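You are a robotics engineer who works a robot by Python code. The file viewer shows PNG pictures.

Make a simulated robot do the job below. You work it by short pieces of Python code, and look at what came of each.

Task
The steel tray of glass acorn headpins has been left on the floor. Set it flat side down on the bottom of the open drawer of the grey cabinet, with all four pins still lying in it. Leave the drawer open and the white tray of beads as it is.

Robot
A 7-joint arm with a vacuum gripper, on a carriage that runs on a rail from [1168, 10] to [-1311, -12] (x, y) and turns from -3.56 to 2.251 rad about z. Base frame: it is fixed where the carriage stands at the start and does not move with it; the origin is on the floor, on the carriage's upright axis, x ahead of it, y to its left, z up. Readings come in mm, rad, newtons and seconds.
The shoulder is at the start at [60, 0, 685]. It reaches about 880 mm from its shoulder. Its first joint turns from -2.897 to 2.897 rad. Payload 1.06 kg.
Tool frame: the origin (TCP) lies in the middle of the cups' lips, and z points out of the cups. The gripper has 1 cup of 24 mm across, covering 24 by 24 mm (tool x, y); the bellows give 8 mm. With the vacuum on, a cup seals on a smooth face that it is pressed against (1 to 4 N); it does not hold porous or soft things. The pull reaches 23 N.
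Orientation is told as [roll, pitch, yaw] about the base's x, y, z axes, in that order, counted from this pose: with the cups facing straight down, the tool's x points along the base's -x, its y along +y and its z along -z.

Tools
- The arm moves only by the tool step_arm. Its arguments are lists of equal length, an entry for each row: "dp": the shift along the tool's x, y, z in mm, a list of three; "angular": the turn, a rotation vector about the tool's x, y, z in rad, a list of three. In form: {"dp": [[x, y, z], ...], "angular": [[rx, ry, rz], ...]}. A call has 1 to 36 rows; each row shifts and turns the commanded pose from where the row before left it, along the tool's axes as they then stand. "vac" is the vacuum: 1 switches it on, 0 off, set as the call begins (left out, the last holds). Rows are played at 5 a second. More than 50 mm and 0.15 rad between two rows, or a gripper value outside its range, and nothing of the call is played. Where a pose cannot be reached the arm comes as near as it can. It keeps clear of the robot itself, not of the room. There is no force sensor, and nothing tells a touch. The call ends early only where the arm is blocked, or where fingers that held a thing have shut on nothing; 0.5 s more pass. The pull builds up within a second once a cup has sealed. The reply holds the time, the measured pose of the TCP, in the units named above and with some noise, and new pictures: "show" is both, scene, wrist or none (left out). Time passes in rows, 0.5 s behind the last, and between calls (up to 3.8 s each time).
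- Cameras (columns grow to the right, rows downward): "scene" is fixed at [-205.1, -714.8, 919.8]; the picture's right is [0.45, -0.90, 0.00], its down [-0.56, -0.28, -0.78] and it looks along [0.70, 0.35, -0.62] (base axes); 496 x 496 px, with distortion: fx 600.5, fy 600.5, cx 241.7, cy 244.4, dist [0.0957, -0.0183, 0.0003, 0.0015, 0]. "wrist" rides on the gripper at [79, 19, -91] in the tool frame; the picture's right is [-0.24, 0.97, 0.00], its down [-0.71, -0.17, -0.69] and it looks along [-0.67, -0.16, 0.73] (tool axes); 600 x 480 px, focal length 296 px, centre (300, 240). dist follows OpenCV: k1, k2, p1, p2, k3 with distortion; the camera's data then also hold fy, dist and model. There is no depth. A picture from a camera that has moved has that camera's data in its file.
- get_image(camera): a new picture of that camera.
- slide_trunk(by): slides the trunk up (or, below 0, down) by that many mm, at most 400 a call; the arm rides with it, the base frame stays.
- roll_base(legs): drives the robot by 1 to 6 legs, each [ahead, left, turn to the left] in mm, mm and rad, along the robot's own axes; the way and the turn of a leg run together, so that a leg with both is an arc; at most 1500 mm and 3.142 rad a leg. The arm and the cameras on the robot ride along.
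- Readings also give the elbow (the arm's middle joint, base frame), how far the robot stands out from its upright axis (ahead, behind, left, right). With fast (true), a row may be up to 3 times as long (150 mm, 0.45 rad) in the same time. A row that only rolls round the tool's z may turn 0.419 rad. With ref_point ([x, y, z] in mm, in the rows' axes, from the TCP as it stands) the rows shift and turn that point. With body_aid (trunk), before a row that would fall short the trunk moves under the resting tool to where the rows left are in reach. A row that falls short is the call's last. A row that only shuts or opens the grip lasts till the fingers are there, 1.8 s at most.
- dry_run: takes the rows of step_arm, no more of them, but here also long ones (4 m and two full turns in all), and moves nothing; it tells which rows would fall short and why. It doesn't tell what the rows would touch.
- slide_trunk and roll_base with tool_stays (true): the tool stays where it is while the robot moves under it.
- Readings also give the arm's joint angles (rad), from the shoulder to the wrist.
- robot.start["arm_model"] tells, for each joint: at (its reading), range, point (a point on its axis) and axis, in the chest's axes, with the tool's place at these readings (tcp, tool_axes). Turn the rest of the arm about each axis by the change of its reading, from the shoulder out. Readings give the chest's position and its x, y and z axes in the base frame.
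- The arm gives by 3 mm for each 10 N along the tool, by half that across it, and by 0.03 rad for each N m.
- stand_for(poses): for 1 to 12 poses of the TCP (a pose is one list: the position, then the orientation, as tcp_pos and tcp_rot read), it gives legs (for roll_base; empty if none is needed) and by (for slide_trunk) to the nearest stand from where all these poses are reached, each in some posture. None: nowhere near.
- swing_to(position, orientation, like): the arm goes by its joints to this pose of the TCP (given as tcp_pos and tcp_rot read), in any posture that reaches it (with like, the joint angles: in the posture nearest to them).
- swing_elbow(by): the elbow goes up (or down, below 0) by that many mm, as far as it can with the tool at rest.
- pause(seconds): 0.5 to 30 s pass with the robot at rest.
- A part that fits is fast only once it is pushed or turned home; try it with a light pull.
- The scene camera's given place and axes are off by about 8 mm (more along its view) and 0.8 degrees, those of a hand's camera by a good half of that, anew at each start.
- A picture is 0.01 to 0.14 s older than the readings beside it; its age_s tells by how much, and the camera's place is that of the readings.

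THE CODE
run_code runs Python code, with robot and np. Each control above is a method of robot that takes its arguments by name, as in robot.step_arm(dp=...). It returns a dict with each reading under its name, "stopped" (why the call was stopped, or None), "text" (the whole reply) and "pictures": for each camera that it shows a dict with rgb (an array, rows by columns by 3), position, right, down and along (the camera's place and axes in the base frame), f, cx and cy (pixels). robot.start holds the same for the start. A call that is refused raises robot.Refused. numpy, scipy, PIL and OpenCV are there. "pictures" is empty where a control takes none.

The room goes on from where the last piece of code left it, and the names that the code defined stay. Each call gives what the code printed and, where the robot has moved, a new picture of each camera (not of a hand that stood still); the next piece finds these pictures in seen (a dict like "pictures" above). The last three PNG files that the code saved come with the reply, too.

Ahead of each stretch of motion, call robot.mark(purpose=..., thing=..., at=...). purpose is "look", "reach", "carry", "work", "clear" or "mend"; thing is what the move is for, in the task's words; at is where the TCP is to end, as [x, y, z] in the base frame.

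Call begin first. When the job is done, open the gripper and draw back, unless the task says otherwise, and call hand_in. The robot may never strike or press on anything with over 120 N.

Request:
begin()

```text
The code runs in /workdir/runs/start0.
time_s: 0.0
tcp_pos: [82.0, -394.4, 555.7]
tcp_rot: [-0.001, 0.0, -0.001]
joint angles: [1.482, 0.312, -0.038, 2.105, 0.017, 0.724, -1.531]
elbow: [72.6, -135.8, 987.9]
trunk travel left (down, up): [-92.0, 498.0]
robot x, y, heading: [3.3, 1.3, -0.0]
stands out: [1380.0, 1522.0, 218.0, 441.0]
chest position: [-0.0, 0.3, 685.0]
chest axes: [[1.0, 0.0, 0.0], [0.0, 1.0, 0.0], [0.0, 0.0, 1.0]]
at 0 s; pictures: scene, wrist
```

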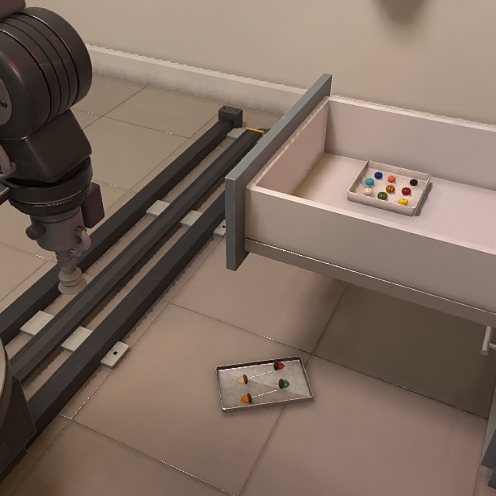

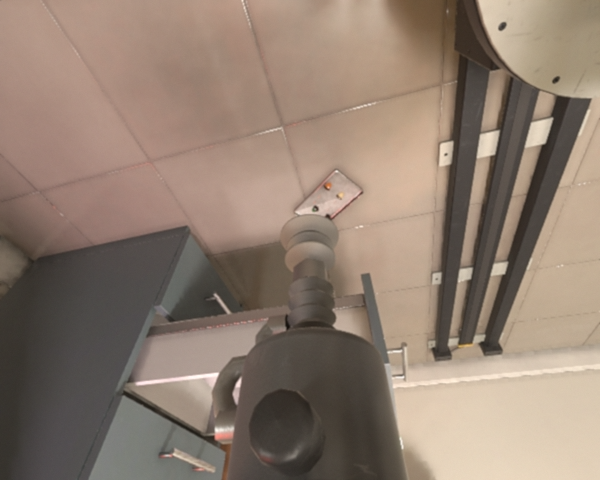

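```python
import numpy as np, cv2
from PIL import Image
s=robot.start
for k,v in s.items():
    if k!='pictures': print(k,':',v)
for c,p in s['pictures'].items():
    print(c,{k:v for k,v in p.items() if k!='rgb'})
sc=s['pictures']['scene']; wr=s['pictures']['wrist']
def crop(p,x0,y0,x1,y1,z,name):
    im=p['rgb'][y0:y1,x0:x1]
    im=cv2.resize(np.asarray(im,dtype=np.uint8),None,fx=z,fy=z,interpolation=cv2.INTER_CUBIC)
    Image.fromarray(im).save(name)
crop(sc,205,340,325,430,8,'a.png')
crop(sc,216,60,496,340,4,'b.png')
crop(wr,280,155,380,235,10,'c.png')
```

```text
stopped : None
text : time_s: 0.0
tcp_pos: [82.0, -394.4, 555.7]
tcp_rot: [-0.001, 0.0, -0.001]
joint angles: [1.482, 0.312, -0.038, 2.105, 0.017, 0.724, -1.531]
elbow: [72.6, -135.8, 987.9]
trunk travel left (down, up): [-92.0, 498.0]
robot x, y, heading: [3.3, 1.3, -0.0]
stands out: [1380.0, 1522.0, 218.0, 441.0]
chest position: [-0.0, 0.3, 685.0]
chest axes: [[1.0, 0.0, 0.0], [0.0, 1.0, 0.0], [0.0, 0.0, 1.0]]
time_s : 0.0
tcp_pos : [82.0, -394.4, 555.7]
tcp_rot : [-0.001, 0.0, -0.001]
joint angles : [1.482, 0.312, -0.038, 2.105, 0.017, 0.724, -1.531]
elbow : [72.6, -135.8, 987.9]
trunk travel left (down, up) : [-92.0, 498.0]
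robot x, y, heading : [3.3, 1.3, -0.0]
stands out : [1380.0, 1522.0, 218.0, 441.0]
chest position : [-0.0, 0.3, 685.0]
chest axes : [[1.0, 0.0, 0.0], [0.0, 1.0, 0.0], [0.0, 0.0, 1.0]]
arm_model : {'at': [1.48213, 0.31189, -0.0377, 2.10487, 0.0178, 0.72518, -1.53135], 'range': [[-2.86234, 2.86234], [-1.46608, 2.05949], [-2.56563, 2.56563], [0.03491, 2.56563], [-2.86234, 2.86234], [-2.00713, 2.00713], [-3.00197, 3.00197]], 'point': [[60.0, 0.0, -163.7], [60.0, 0.0, 0.0], [62.7, -30.4, 94.6], [70.7, -136.5, 304.0], [75.4, -237.8, 245.3], [81.6, -394.5, 68.4], [81.6, -394.5, -1.6]], 'axis': [[0.0, 0.0, -1.0], [0.9961, 0.0885, 0.0], [0.0272, -0.3057, 0.9517], [0.9985, 0.0526, -0.0116], [0.0262, -0.6627, -0.7484], [0.9992, 0.0394, 0.0002], [0.0002, 0.0, -1.0]], 'slides': [False, False, False, False, False, False, False], 'tcp': [81.6, -394.5, -129.6], 'tool_axes': [[-1.0, 0.0, -0.0002], [0.0, 1.0, 0.0], [0.0002, 0.0, -1.0]]}
scene {'position': array([-205.1, -714.8,  919.8]), 'right': array([ 0.4455, -0.8953,  0.    ]), 'down': array([-0.5569, -0.2771, -0.783 ]), 'along': array([ 0.701 ,  0.3488, -0.622 ]), 'f': 600.5, 'cx': 241.7, 'cy': 244.4, 'fy': 600.5, 'dist': array([ 0.0957, -0.0183,  0.0003,  0.0015,  0.    ]), 'model': 'radial', 'age_s': 0.111}
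wrist {'position': array([   3.6, -375.2,  646.4]), 'right': array([2.336e-01, 9.723e-01, 4.000e-04]), 'down': array([ 0.708 , -0.1704,  0.6853]), 'along': array([ 0.6665, -0.1598, -0.7282]), 'f': 295.8, 'cx': 300.0, 'cy': 240.0, 'age_s': 0.11}
at 0 s; pictures: a.png, b.png, c.png
```

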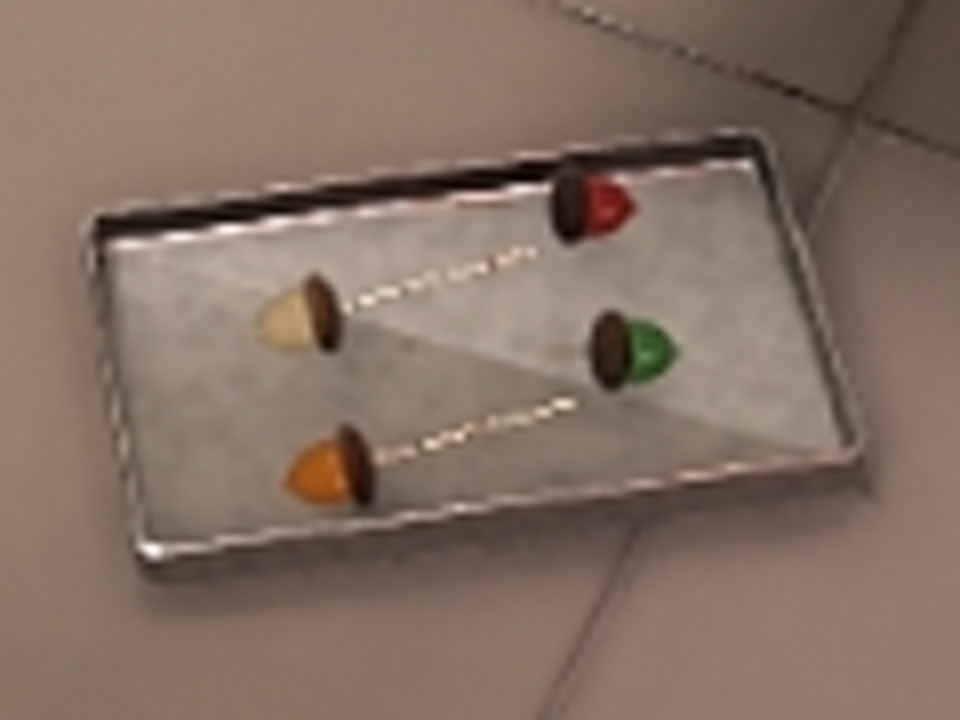

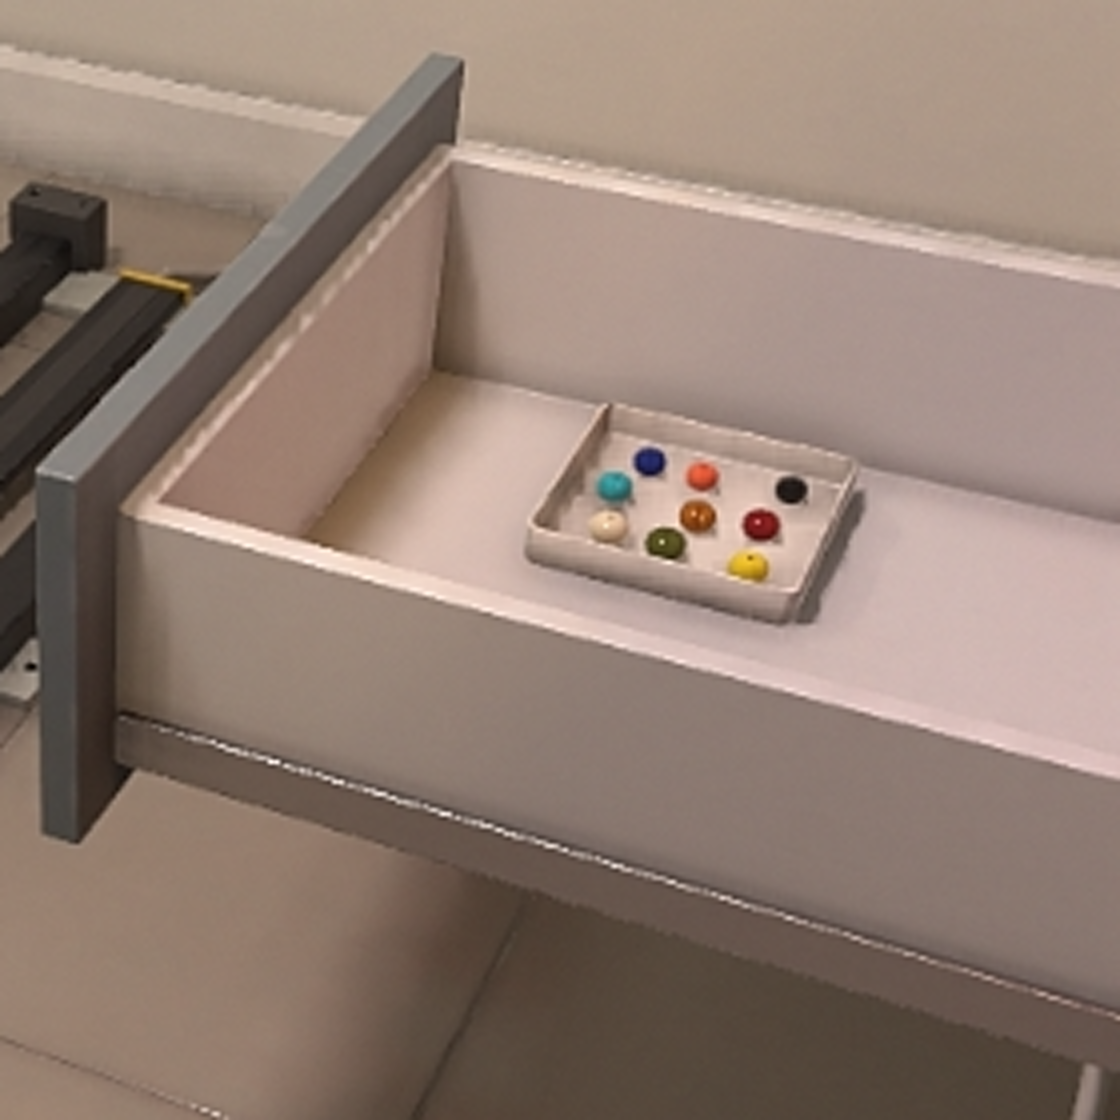

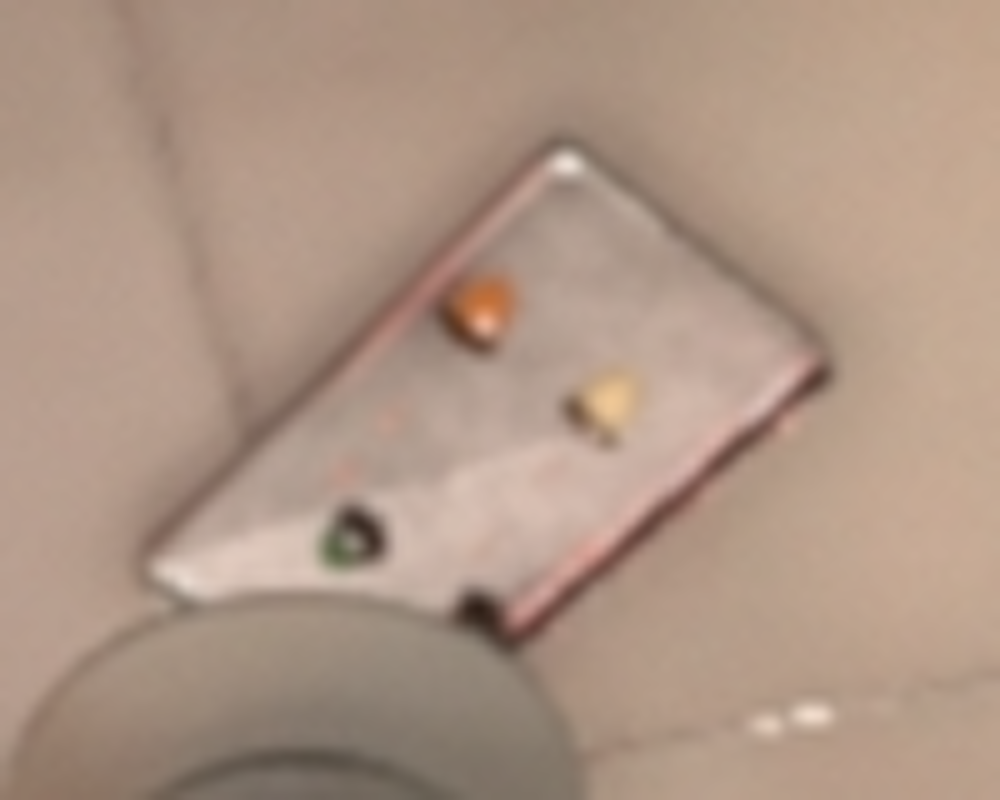

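```python
np.set_printoptions(precision=1,suppress=True)
def ray(p,u,v):
    K=np.array([[p['f'],0,p['cx']],[0,p.get('fy',p['f']),p['cy']],[0,0,1]])
    d=np.array(p.get('dist',np.zeros(5)),float)
    x,y=cv2.undistortPoints(np.array([[[u,v]]],float),K,d)[0,0]
    r=np.array(p['along'])+x*np.array(p['right'])+y*np.array(p['down'])
    return np.array(p['position'],float),r/np.linalg.norm(r)
def onz(p,u,v,z):
    o,r=ray(p,u,v); return o+r*(z-o[2])/r[2]
def proj(p,P):
    P=np.atleast_2d(P)-np.array(p['position'])
    R=np.array([p['right'],p['down'],p['along']])
    K=np.array([[p['f'],0,p['cx']],[0,p.get('fy',p['f']),p['cy']],[0,0,1]])
    d=np.array(p.get('dist',np.zeros(5)),float)
    return cv2.projectPoints((P@R.T).astype(float),np.zeros(3),np.zeros(3),K,d)[0][:,0]
def tri(*obs):
    A=np.zeros((3,3));b=np.zeros(3);rs=[]
    for p,u,v in obs:
        o,r=ray(p,u,v);M=np.eye(3)-np.outer(r,r);A+=M;b+=M@o;rs.append((o,M))
    X=np.linalg.solve(A,b)
    return X,[round(float(np.linalg.norm(M@(X-o))),1) for o,M in rs]
def cp(x0,y0,z): return lambda u,v:(x0+(u+.5)/z-.5,y0+(v+.5)/z-.5)
A=cp(205,340,8);B=cp(216,60,4);C=cp(280,155,10)
for n,uv in dict(c1=(90,215),c2=(760,130),c3=(865,455),c4=(145,555)).items():
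    print(n,onz(sc,*A(*uv),12))
for n,a,c in [('c4',(145,555),(565,150)),('c1',(90,215),(828,365)),('c3',(865,455),(145,570)),('or',(330,470),(482,312)),('cream',(300,315),(603,405)),('gr',(632,350),(352,537))]:
    print(n,tri((sc,*A(*a)),(wr,*C(*c))), onz(wr,*C(*c),10),onz(sc,*A(*a),10))
crop(wr,100,240,440,480,4,'a.png')
crop(sc,0,0,496,496,2.5,'b.png')
```

```text
c1 [ 456.9 -329.6   12. ]
c2 [ 553.8 -464.    12. ]
c3 [ 475.  -521.6   12. ]
c4 [ 377.  -386.8   12. ]
c4 (array([ 396.5, -375.8,  -18.7]), [0.2, 0.2]) [ 379.4 -375.7   10. ] [ 378.3 -386.1   10. ]
c1 (array([ 476.9, -317.4,  -17.2]), [1.0, 1.0]) [ 456.3 -319.7   10. ] [ 458.3 -328.7   10. ]
c3 (array([ 505.4, -513.2,  -26.7]), [1.2, 1.2]) [ 479.4 -505.8   10. ] [ 476.5 -521.1   10. ]
or (array([ 437. , -404.2,  -17.3]), [0.6, 0.6]) [ 419.9 -403.    10. ] [ 417.5 -413.3   10. ]
cream (array([ 474.4, -377.5,  -17.7]), [0.2, 0.2]) [ 455.  -377.4   10. ] [ 454.  -387.5   10. ]
gr (array([ 504.8, -452.7,  -22. ]), [0.7, 0.7]) [ 481.6 -449.    10. ] [ 479.8 -461.7   10. ]
at 0 s; pictures: a.png, b.png
```

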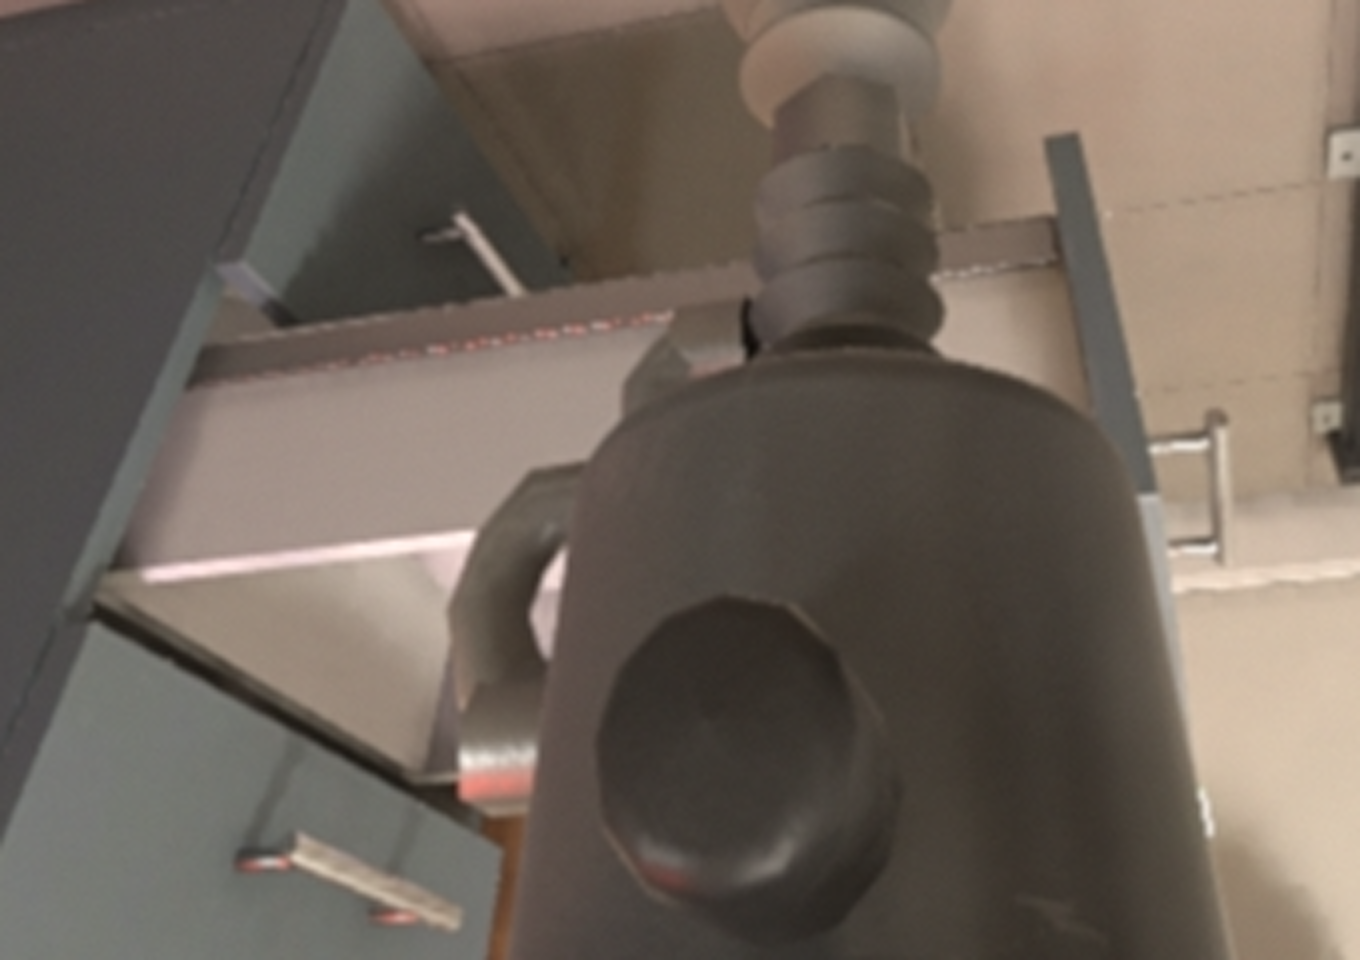

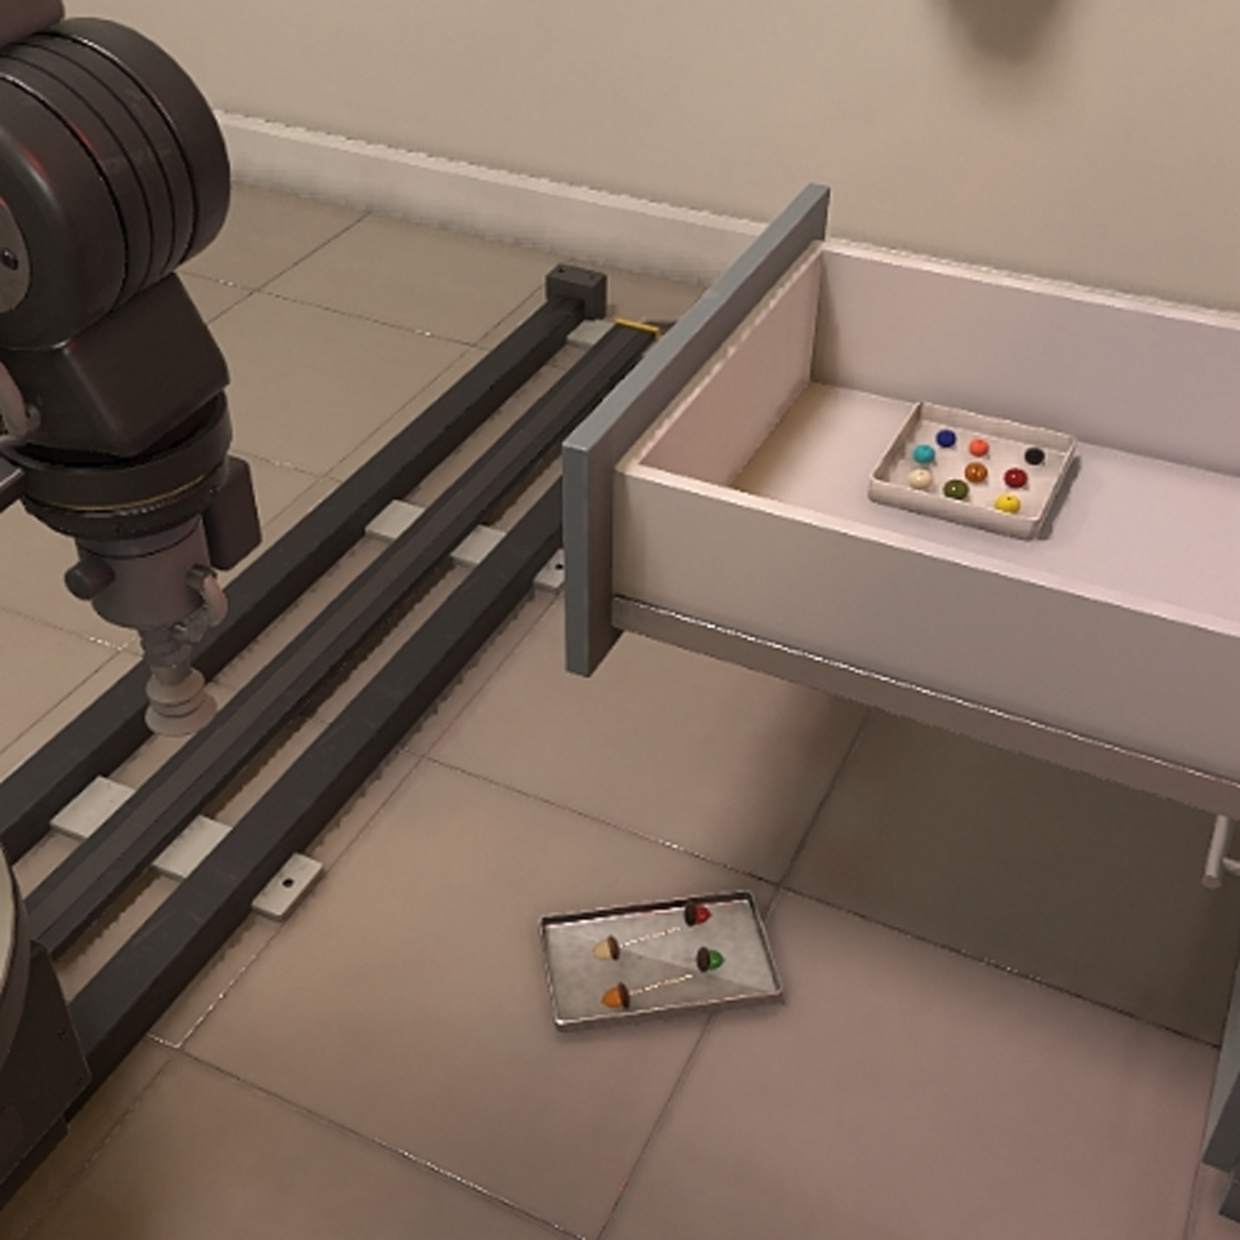

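```python
W=cp(100,240,4);S=cp(0,0,2.5)
for n,a,c in [('front bot outer',B(44,835),W(1079,134)),('front bot inner',B(77,841),W(1047,137)),('top outer',B(38,468),W(1158,493)),('top inner',B(74,478),W(1138,495)),('slide top',B(118,713),W(1060,261)),('slide bot',B(117,760),W(1055,216)),
 ('tile',S(778,886),(283,126)),('tile2',S(778,886),(333,234)),('plate hole',S(288,883),(446,155))]:
    print(n,tri((sc,*a),(wr,*c)))
print('tile corners scene', [onz(sc,*S(*a),0) for a in [(778,886),(425,757),(178,1047),(592,1238),(1218,1046)]])
print('tile corners wrist', [onz(wr,*a,0) for a in [(283,126),(148,161),(441,85),(434,211),(189,227)]])
print(proj(sc,[82,-394.4,555.7])*2.5)
```

```text
front bot outer (array([ 477.1, -346.9,  256.8]), [3.4, 3.4])
front bot inner (array([ 477.7, -362.3,  257. ]), [2.0, 2.0])
top outer (array([ 473.6, -348.3,  441.1]), [3.2, 3.2])
top inner (array([ 486.5, -356.2,  433.8]), [5.1, 5.1])
slide top (array([ 504.8, -367.6,  310.5]), [3.6, 3.6])
slide bot (array([ 508.5, -365.7,  281.7]), [3.3, 3.3])
tile (array([ 200.4, -500.8,  333.7]), [102.9, 102.9])
tile2 (array([ 745.5, -429.6, -180.7]), [10.4, 10.4])
plate hole (array([ 435. , -100.2,  -42.6]), [0.5, 0.5])
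tile corners scene [array([ 578.1, -479.2,    0. ]), array([ 578. , -148.9,   -0. ]), array([ 248.2, -148.3,    0. ]), array([ 251.6, -478. ,    0. ]), array([ 581.6, -809.1,    0. ])]
tile corners wrist [array([ 251.3, -472.9,    0. ]), array([ 257.1, -810.6,    0. ]), array([ 245.5, -141.5,    0. ]), array([ 575. , -133.5,    0. ]), array([ 470.4, -816. ,    0. ])]
[[158.7 713.2]]
at 0 s; pictures: none, as the robot has not moved
```

```python
def avg(cam,n=8):
    ps=[]
    for i in range(n):
        r=robot.get_image(camera=cam); ps.append(r['pictures'][cam])
    p=dict(ps[-1]); p['rgb']=np.mean([q['rgb'].astype(float) for q in ps],0)
    for k in ['position','right','down','along']: p[k]=np.mean([q[k] for q in ps],0)
    return p,r
sc0,r=avg('scene'); wr0,r=avg('wrist')
print(r['text']); print(wr0['position'],wr0['along']*1000)
def crop(p,x0,y0,x1,y1,z,name,gain=1,pts=None,lines=None,off=0):
    im=np.clip((np.asarray(p['rgb'],float)[y0:y1,x0:x1]-off)*gain,0,255).astype(np.float32)
    im=np.clip(cv2.resize(im,None,fx=z,fy=z,interpolation=cv2.INTER_CUBIC),0,255).astype(np.uint8).copy()
    f=lambda q:(int(round((q[0]-x0+.5)*z-.5)),int(round((q[1]-y0+.5)*z-.5)))
    if pts is not None:
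        for q in pts: cv2.circle(im,f(q),3,(0,255,255),-1)
    if lines is not None:
        for L in lines:
            for a,b in zip(L[:-1],L[1:]): cv2.line(im,f(a),f(b),(0,255,0),1,cv2.LINE_AA)
    Image.fromarray(im).save(name)
th=np.linspace(0,2*np.pi,49)
circ=lambda c,r:np.array(c)+r*np.c_[np.cos(th),np.sin(th),0*th]
crop(sc0,205,340,325,430,10,'a.png',gain=2,off=70)
crop(sc0,40,240,110,310,12,'b.png',gain=1.7,lines=[proj(sc0,circ([82,-394.4,555.7],12))])
crop(wr0,260,195,360,295,10,'c.png',gain=1.2,lines=[proj(wr0,circ([82,-394.4,555.7],12))])
```

```text
taken
[   3.6 -375.2  646.4] [ 666.5 -159.8 -728.2]
at 0 s; pictures: a.png, b.png, c.png
```

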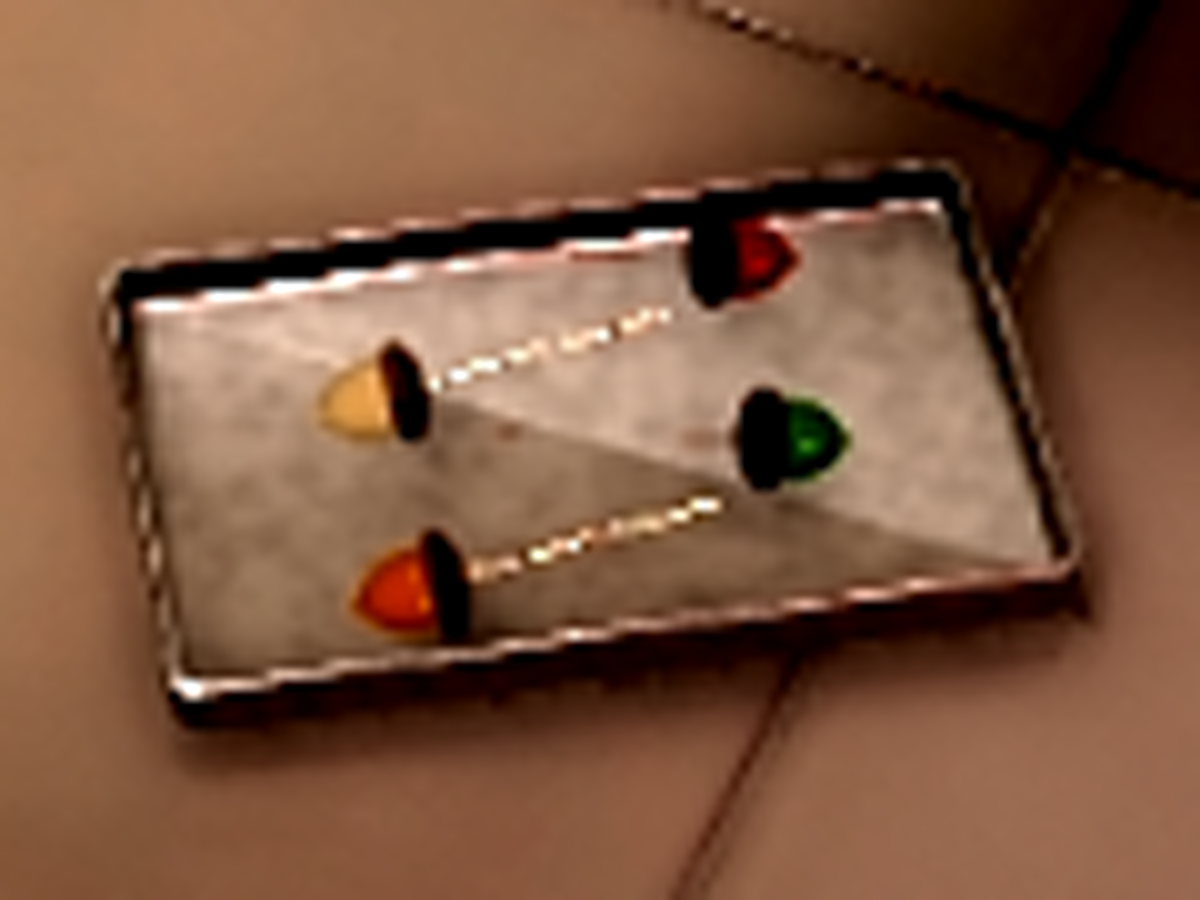

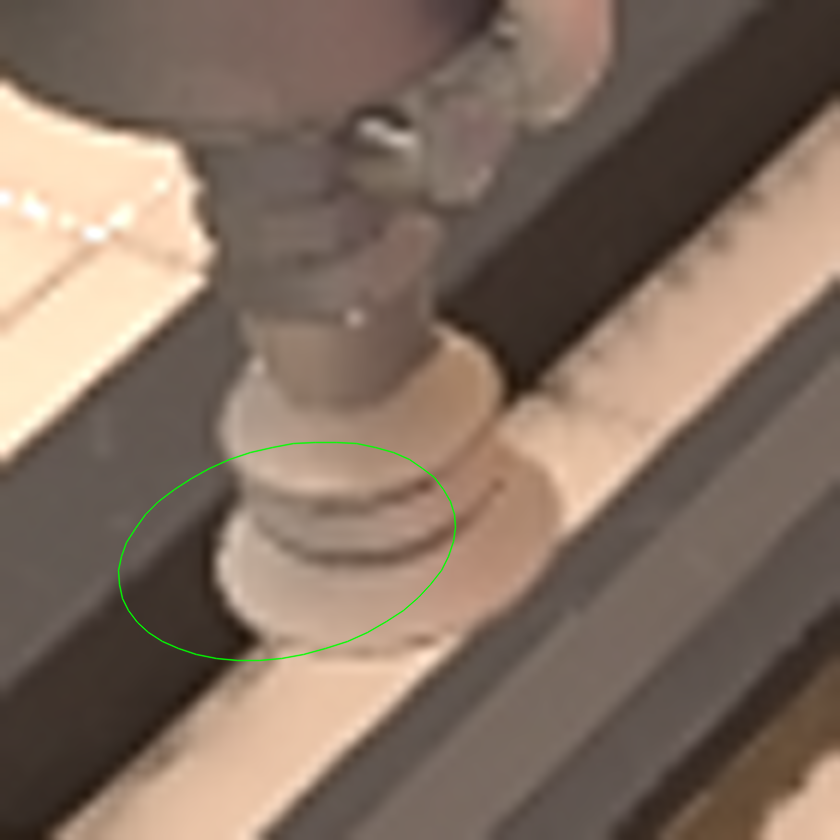

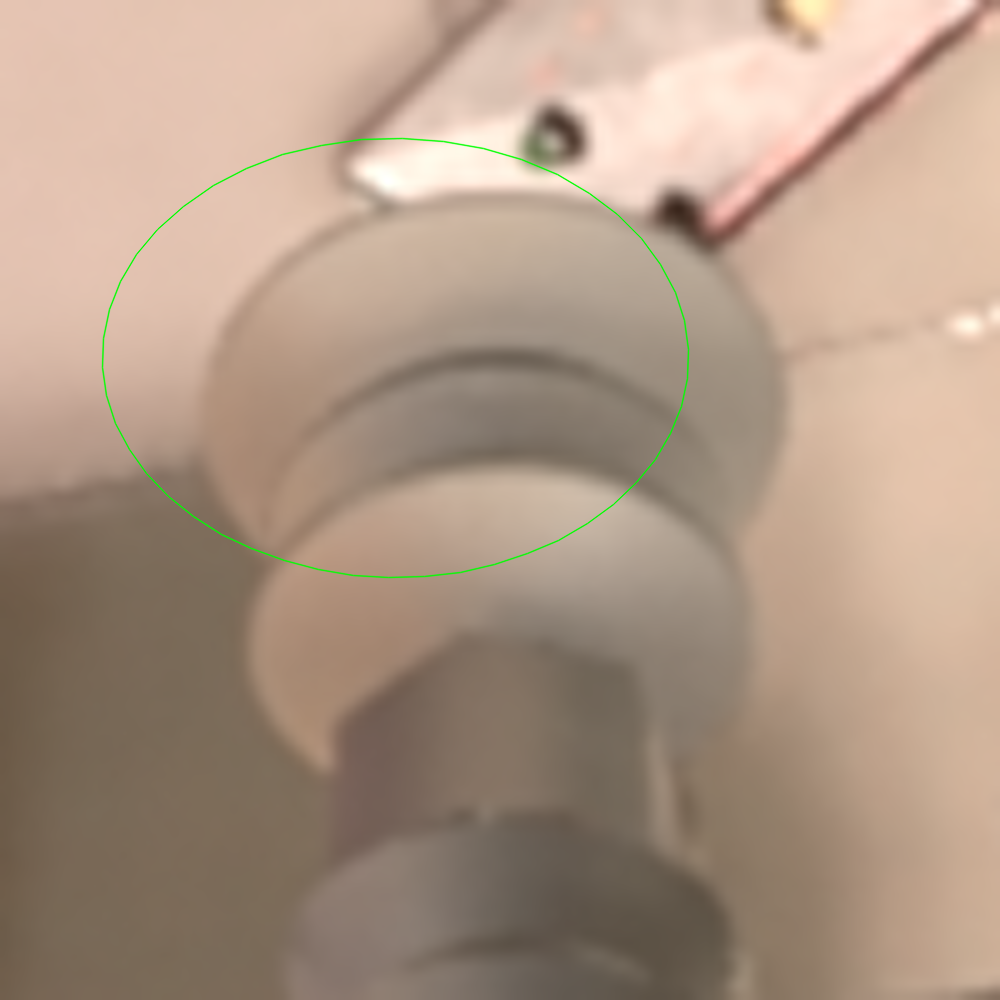

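```python
def mosaic(p,cs,name,h=12,z=12,gain=1.3,ncol=4):
    ims=[]
    rgb=np.pad(np.asarray(p['rgb'],float),((h,h),(h,h),(0,0)))
    for (u,v) in cs:
        ui,vi=int(round(u)),int(round(v))
        im=rgb[vi:vi+2*h+1,ui:ui+2*h+1]
        lo,hi=np.percentile(im[im>0],[0.5,99.5])
        im=np.clip((im-lo)/(hi-lo)*235+10,0,255).astype(np.float32)
        im=np.clip(cv2.resize(im,None,fx=z,fy=z,interpolation=cv2.INTER_CUBIC),0,255).astype(np.uint8).copy()
        c=(int((u-ui+h+.5)*z),int((v-vi+h+.5)*z))
        cv2.drawMarker(im,c,(0,255,0),cv2.MARKER_CROSS,14,1)
        cv2.putText(im,f'{u:.1f},{v:.1f}',(3,14),0,.5,(0,255,255),1)
        ims.append(im)
    while len(ims)%ncol: ims.append(ims[0]*0)
    Image.fromarray(np.vstack([np.hstack(ims[i:i+ncol]) for i in range(0,len(ims),ncol)])).save(name)
sp=[S(778,886),S(425,757),S(178,1047),S(592,1238),S(1218,1046),S(288,883),B(44,835),B(77,841),B(38,468),B(74,478),B(118,713),B(117,760),B(434,54),B(463,58),B(433,370),B(158,502)]
mosaic(sc0,sp,'a.png')
wp=[(283,126),(148,161),(441,85),(434,211),(189,227),(446,155),W(1079,134),W(1047,137),W(1158,493),W(1138,495),W(1060,261),W(1055,216),W(450,62),W(200,345),W(130,575),W(1347,155)]
mosaic(wr0,wp,'b.png')
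```

```text
at 0 s; pictures: a.png, b.png
```

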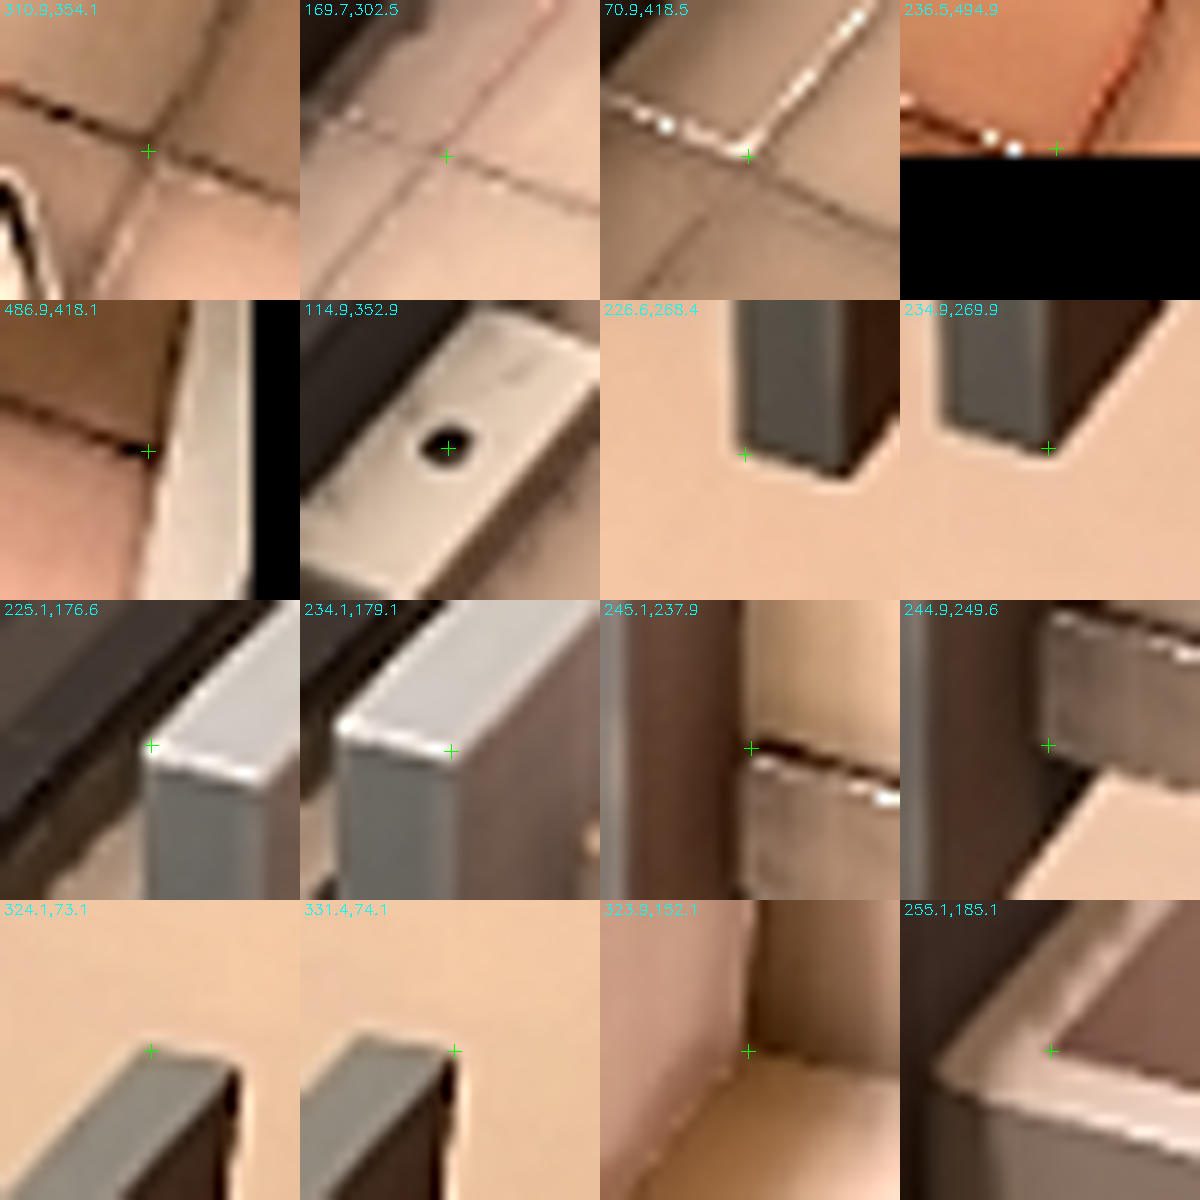

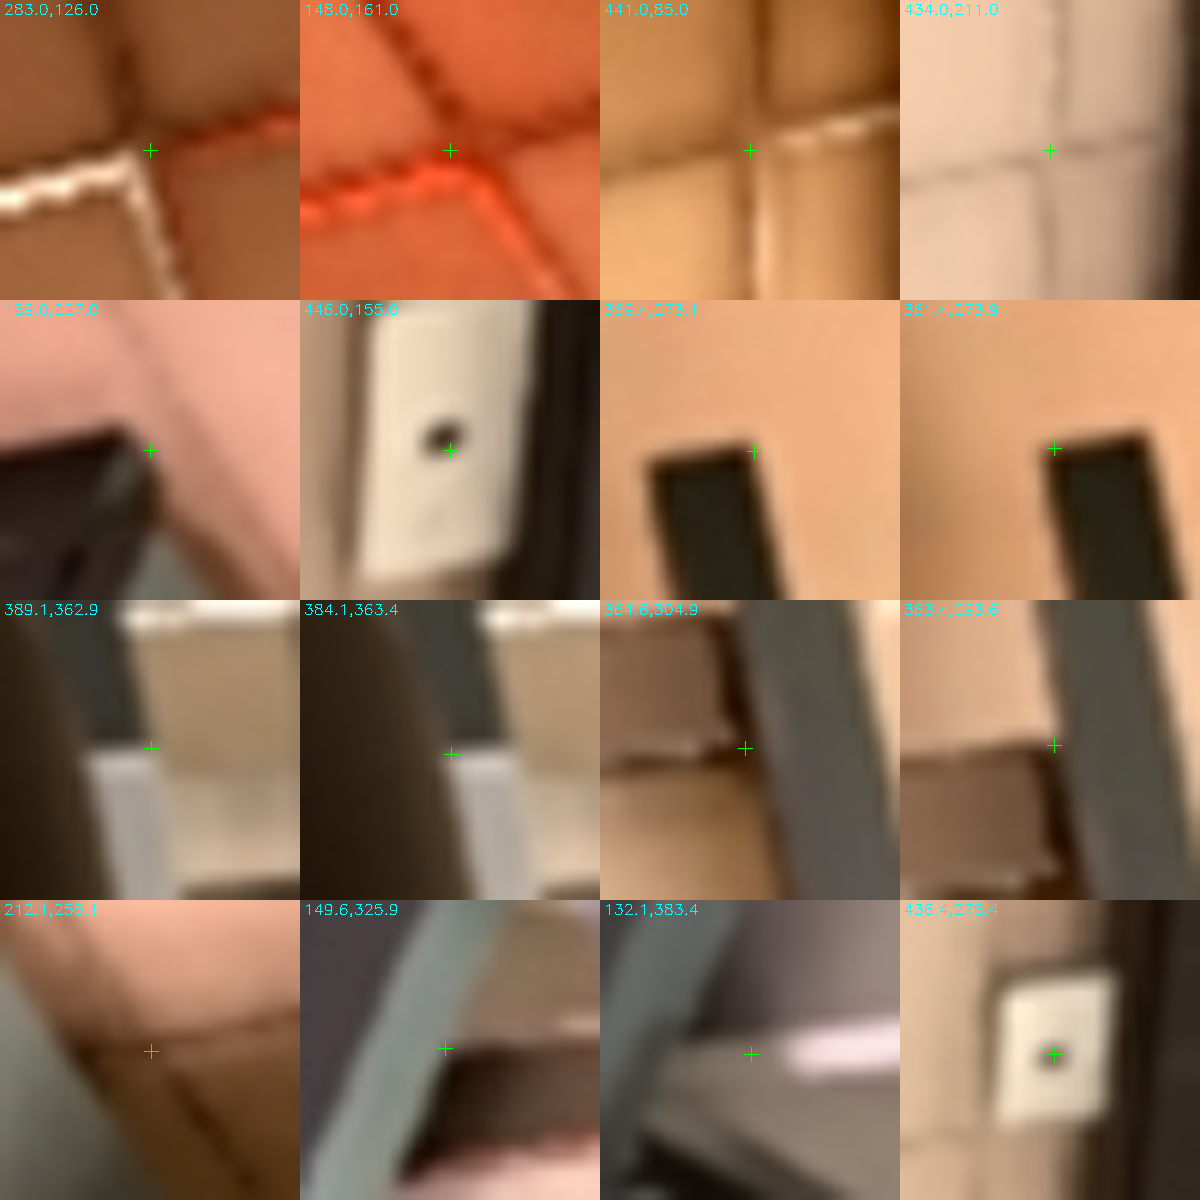

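```python
from scipy.optimize import least_squares
from scipy.spatial.transform import Rotation as Rot
def fix(p,c):
    q=dict(p); R=np.array([p['right'],p['down'],p['along']]).T
    U,_,Vt=np.linalg.svd(R); R=U@Vt
    q['position']=np.array(p['position'])+R@np.array(c[:3])
    R2=R@Rot.from_rotvec(np.array(c[3:6])/1000).as_matrix()
    q['right'],q['down'],q['along']=R2.T
    return q
Rz=lambda a:Rot.from_euler('z',a).as_matrix()
P0=dict(**{f's{i}':0 for i in range(6)},**{f'w{i}':0 for i in range(6)},gx=250,gy=-475,gp=330,ga=0,
  dx=470,dy=-350,da=0,dz0=265,dz1=440,dw=330,dt=18,tx=465,ty=-420,ta=-0.95,tl=166,tw=98,th=12,hx=410,hy=-130,hz=8)
def grid(P,i,j): return np.array([P['gx'],P['gy'],0])+Rz(P['ga'])@np.array([i*P['gp'],j*P['gp'],0])
def drw(P,a,b,z): return np.array([P['dx'],P['dy'],0])+Rz(P['da'])@np.array([a,-b,z])
def tray(P,a,b,z): return np.array([P['tx'],P['ty'],0])+Rz(P['ta'])@np.array([a,b,z])
def tc(P,i,j): return tray(P,i*P['tl']/2,j*P['tw']/2,P['th'])
A10=cp(205,340,10)
T0=np.array([81.8,-394.4,555.6])
obs=[ # cam kind, pic, point fn, uv, sigma
 ('s',sc0,lambda P:T0,proj(sc0,T0)[0]+[102/12,-10/12],.5),
 ('w',wr0,lambda P:T0,proj(wr0,T0)[0]+[9.9,5.3],.4),
 ('s',sc0,lambda P:grid(P,1,0),(311.1,353.6),.5),('s',sc0,lambda P:grid(P,1,1),(169.3,302.3),.5),('s',sc0,lambda P:grid(P,0,1),(70.7,419.7),.6),('s',sc0,lambda P:grid(P,0,0),(237.2,497.2),1),
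 ('w',wr0,lambda P:grid(P,0,0),(282,126.3),.7),('w',wr0,lambda P:grid(P,0,-1),(149.7,160.8),.7),('w',wr0,lambda P:grid(P,0,1),(441.4,84),.7),('w',wr0,lambda P:grid(P,1,1),(433.8,211.5),.7),('w',wr0,lambda P:grid(P,1,-1),(212.3,254.5),1),
 ('s',sc0,lambda P:drw(P,0,0,P['dz0']),(226,268.2),.5),('s',sc0,lambda P:drw(P,0,P['dt'],P['dz0']),(235,270.7),.5),
 ('s',sc0,lambda P:drw(P,0,0,P['dz1']),(224.5,177),.5),('s',sc0,lambda P:drw(P,0,P['dt'],P['dz1']),(234.2,179.4),.5),
 ('s',sc0,lambda P:drw(P,P['dw'],0,P['dz1']),(323.8,72.5),.5),('s',sc0,lambda P:drw(P,P['dw'],P['dt'],P['dz1']),(331.7,74.1),.5),
 ('w',wr0,lambda P:drw(P,0,0,P['dz0']),(369.2,272.3),.5),('w',wr0,lambda P:drw(P,0,P['dt'],P['dz0']),(360.2,273.6),.5),('w',wr0,lambda P:drw(P,0,0,P['dz1']),(388.9,363.2),.6),
 ('s',sc0,lambda P:np.array([P['hx'],P['hy'],P['hz']]),(114.8,352.7),.4),('w',wr0,lambda P:np.array([P['hx'],P['hy'],P['hz']]),(445.4,154),.4),
 ('s',sc0,lambda P:tc(P,-1,1),A10(100,268),.7),('s',sc0,lambda P:tc(P,1,1),A10(955,158),.7),('s',sc0,lambda P:tc(P,1,-1),A10(1083,567),.7),('s',sc0,lambda P:tc(P,-1,-1),A10(180,697),.7),
 ('w',wr0,lambda P:tc(P,-1,1),C(830,365),1),('w',wr0,lambda P:tc(P,1,-1),C(138,570),1),('w',wr0,lambda P:tc(P,-1,-1),C(565,145),1),
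]
prior={**{f's{i}':(0,[6,6,9,10,10,10][i]) for i in range(6)},**{f'w{i}':(0,[3,3,1.5,6,6,6][i]) for i in range(6)},'hz':(9,4),'th':(13,3)}
def solve(P0,obs,prior,extra=None,verbose=True):
    keys=list(P0)
    def res(x):
        P=dict(zip(keys,x)); out=[]; cache={}
        for k,p,fn,uv,sg in obs:
            if id(p) not in cache: cache[id(p)]=fix(p,[P[f'{k}{i}'] for i in range(6)])
            out+=list((proj(cache[id(p)],fn(P))[0]-uv)/sg)
        out+=[(P[k]-m)/sg for k,(m,sg) in prior.items()]
        if extra: out+=list(extra(P))
        return np.array(out)
    r=least_squares(res,[float(P0[k]) for k in keys],x_scale='jac')
    sd=np.sqrt(np.diag(np.linalg.pinv(r.jac.T@r.jac)))
    if verbose:
        print(', '.join(f'{k}={v:.3f}±{e:.3f}' if abs(e)<.05 else f'{k}={v:.1f}±{e:.1f}' for k,v,e in zip(keys,r.x,sd))); print(r.fun)
    return dict(zip(keys,r.x))
P=solve(P0,obs,prior)
cs=lambda P:[P[f's{i}'] for i in range(6)]; cw=lambda P:[P[f'w{i}'] for i in range(6)]
scf=fix(sc0,cs(P)); wrf=fix(wr0,cw(P))
```

```text
s0=-4.6±2.5, s1=-0.6±1.9, s2=-1.2±3.6, s3=-0.1±3.2, s4=-4.7±4.2, s5=-8.0±3.9, w0=-3.9±0.5, w1=-2.0±0.4, w2=-0.7±1.4, w3=1.7±3.3, w4=-1.1±3.9, w5=2.5±4.1, gx=246.1±2.4, gy=-476.6±2.2, gp=331.9±1.1, ga=0.018±0.005, dx=445.6±2.8, dy=-352.5±1.9, da=0.017±0.006, dz0=280.2±2.3, dz1=454.3±1.5, dw=417.6±4.9, dt=16.0±0.6, tx=462.8±3.2, ty=-417.7±2.6, ta=-0.929±0.009, tl=168.1±1.4, tw=98.2±1.6, th=11.9±2.6, hx=395.0±3.6, hy=-126.6±3.0, hz=9.6±3.4
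[-0.3 -0.1 -0.1 -0.   0.2 -0.3 -0.6 -0.   0.3 -0.2  0.7  0.3  0.9 -0.7
 -0.1 -0.  -0.2  0.1 -0.2  0.  -0.2 -0.2  0.1 -0.6 -0.3  0.1  0.  -0.
  0.4  0.5 -0.   0.1  0.  -0.2 -0.7 -0.3  0.2 -0.1  0.6  0.3  0.1  0.1
  0.1 -0.   0.5  0.5 -0.7  0.2  0.1  0.  -0.4 -0.3  1.   0.3 -1.2  0.7
 -0.2  0.3 -0.8 -0.1 -0.1 -0.  -0.5 -0.8 -1.3 -0.7 -0.4  0.3 -0.2  0.4
  0.2 -0.4]
at 0 s; pictures: none, as the robot has not moved
```

```python
def todr(X): 
    v=Rz(-P['da'])@(X-np.array([P['dx'],P['dy'],0])); return np.array([v[0],-v[1],v[2]])
def onplane(p,uv,ax,val):
    o,r=ray(p,*uv); a=todr(o); b=todr(o+r)-a
    return a+b*(val-a[ax])/b[ax]
print('near outer top corner',onplane(scf,(245.7,187.7),1,16))
print('slide',onplane(scf,(244.9,238.6),1,16),onplane(scf,(244.9,249.8),1,16))
zt=onplane(scf,(245.7,187.7),1,16)[2]
ni=onplane(scf,(255.1,185.1),2,zt); fi=onplane(scf,B(452,160),2,zt); print('inner near/far',ni,fi)
print('bottom far corner',onplane(scf,(323.9,152.1),0,fi[0]))
zb=onplane(scf,(323.9,152.1),0,fi[0])[2]
print('bottom far edge',onplane(scf,B(1118,522),2,zb))
print('near top inner edge',onplane(scf,B(1118,752),2,zt),onplane(scf,B(1118,778),2,zt))
print('visible from',onplane(scf,B(1118,752),2,zb),onplane(scf,B(308,540),2,zb))
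print('bead tray bottom',[onplane(scf,B(*q),2,zb) for q in [(527,559),(792,624)]])
print('bead tray top',[onplane(scf,B(*q),2,zb+20) for q in [(527,526),(797,594),(860,460),(607,402)]])
a0=onplane(scf,(245.7,187.7),1,16)[0]
print('wrist: drawer side',[onplane(wrf,W(*q),0,a0) for q in [(145,572),(470,532),(190,390)]])
print('wrist: cabinet near edge',[onplane(wrf,W(*q),0,0) for q in [(92,617),(68,612),(220,265),(245,260)]], onplane(wrf,(187.5,225),0,0))
print('upper drawer bottom edge',[onplane(wrf,W(*q),2,457) for q in [(92,617),(500,848)]])
print('handle',[onplane(wrf,W(*q),2,367) for q in [(1215,412),(1224,562),(1150,445)]])
def ortho(p,fn,xr,yr,s=5):
    xs=np.arange(xr[0],xr[1],1/s); ys=np.arange(yr[1],yr[0],-1/s)
    X,Y=np.meshgrid(xs,ys); o=fn(0,0); ex=fn(1,0)-o; ey=fn(0,1)-o
    Q=o+X.reshape(-1,1)*ex+Y.reshape(-1,1)*ey
    uv=proj(p,Q).reshape(*X.shape,2).astype(np.float32)
    return cv2.remap(np.asarray(p['rgb'],np.float32),uv[...,0],uv[...,1],cv2.INTER_CUBIC)
im=ortho(scf,lambda a,b:tray(P,a,b,1),(-100,100),(-65,65),6)
Image.fromarray(np.clip((im-50)*1.7,0,255).astype(np.uint8)).save('a.png')
crop(wr0,0,0,600,480,2,'b.png')
```

```text
near outer top corner [ 38.4  16.  418.1]
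slide [ 37.1  16.  320.5] [ 37.5  16.  296.8]
inner near/far [ 51.4  25.8 418.1] [384.6  25.5 418.1]
bottom far corner [384.6  27.1 304.7]
bottom far edge [387.3 355.1 304.7]
near top inner edge [ 52.  373.9 418.1] [ 38.  375.9 418.1]
visible from [212.3 379.9 304.7] [212.7  28.9 304.7]
bead tray bottom [array([241.9, 123.9, 304.7]), array([243.8, 242.7, 304.7])]
bead tray top [array([237.8, 122.8, 324.7]), array([237.3, 242.7, 324.7]), array([357.1, 242.7, 324.7]), array([357.9, 123.1, 324.7])]
wrist: drawer side [array([ 38.4, 466. , 421.1]), array([ 38.4, 298.7, 420.2]), array([ 38.4, 482.7, 325.4])]
wrist: cabinet near edge [array([  0. , 448.7, 455.7]), array([  0. , 462.4, 452.5]), array([  0. , 459.4, 275.7]), array([  0. , 444.4, 275.1])] [  0.  463.7   3.8]
upper drawer bottom edge [array([ -3. , 445.9, 457. ]), array([420.1, 450.7, 457. ])]
handle [array([118.8, -39.3, 367. ]), array([302.5, -40.6, 367. ]), array([144.9,  -7.3, 367. ])]
at 0 s; pictures: a.png, b.png
```

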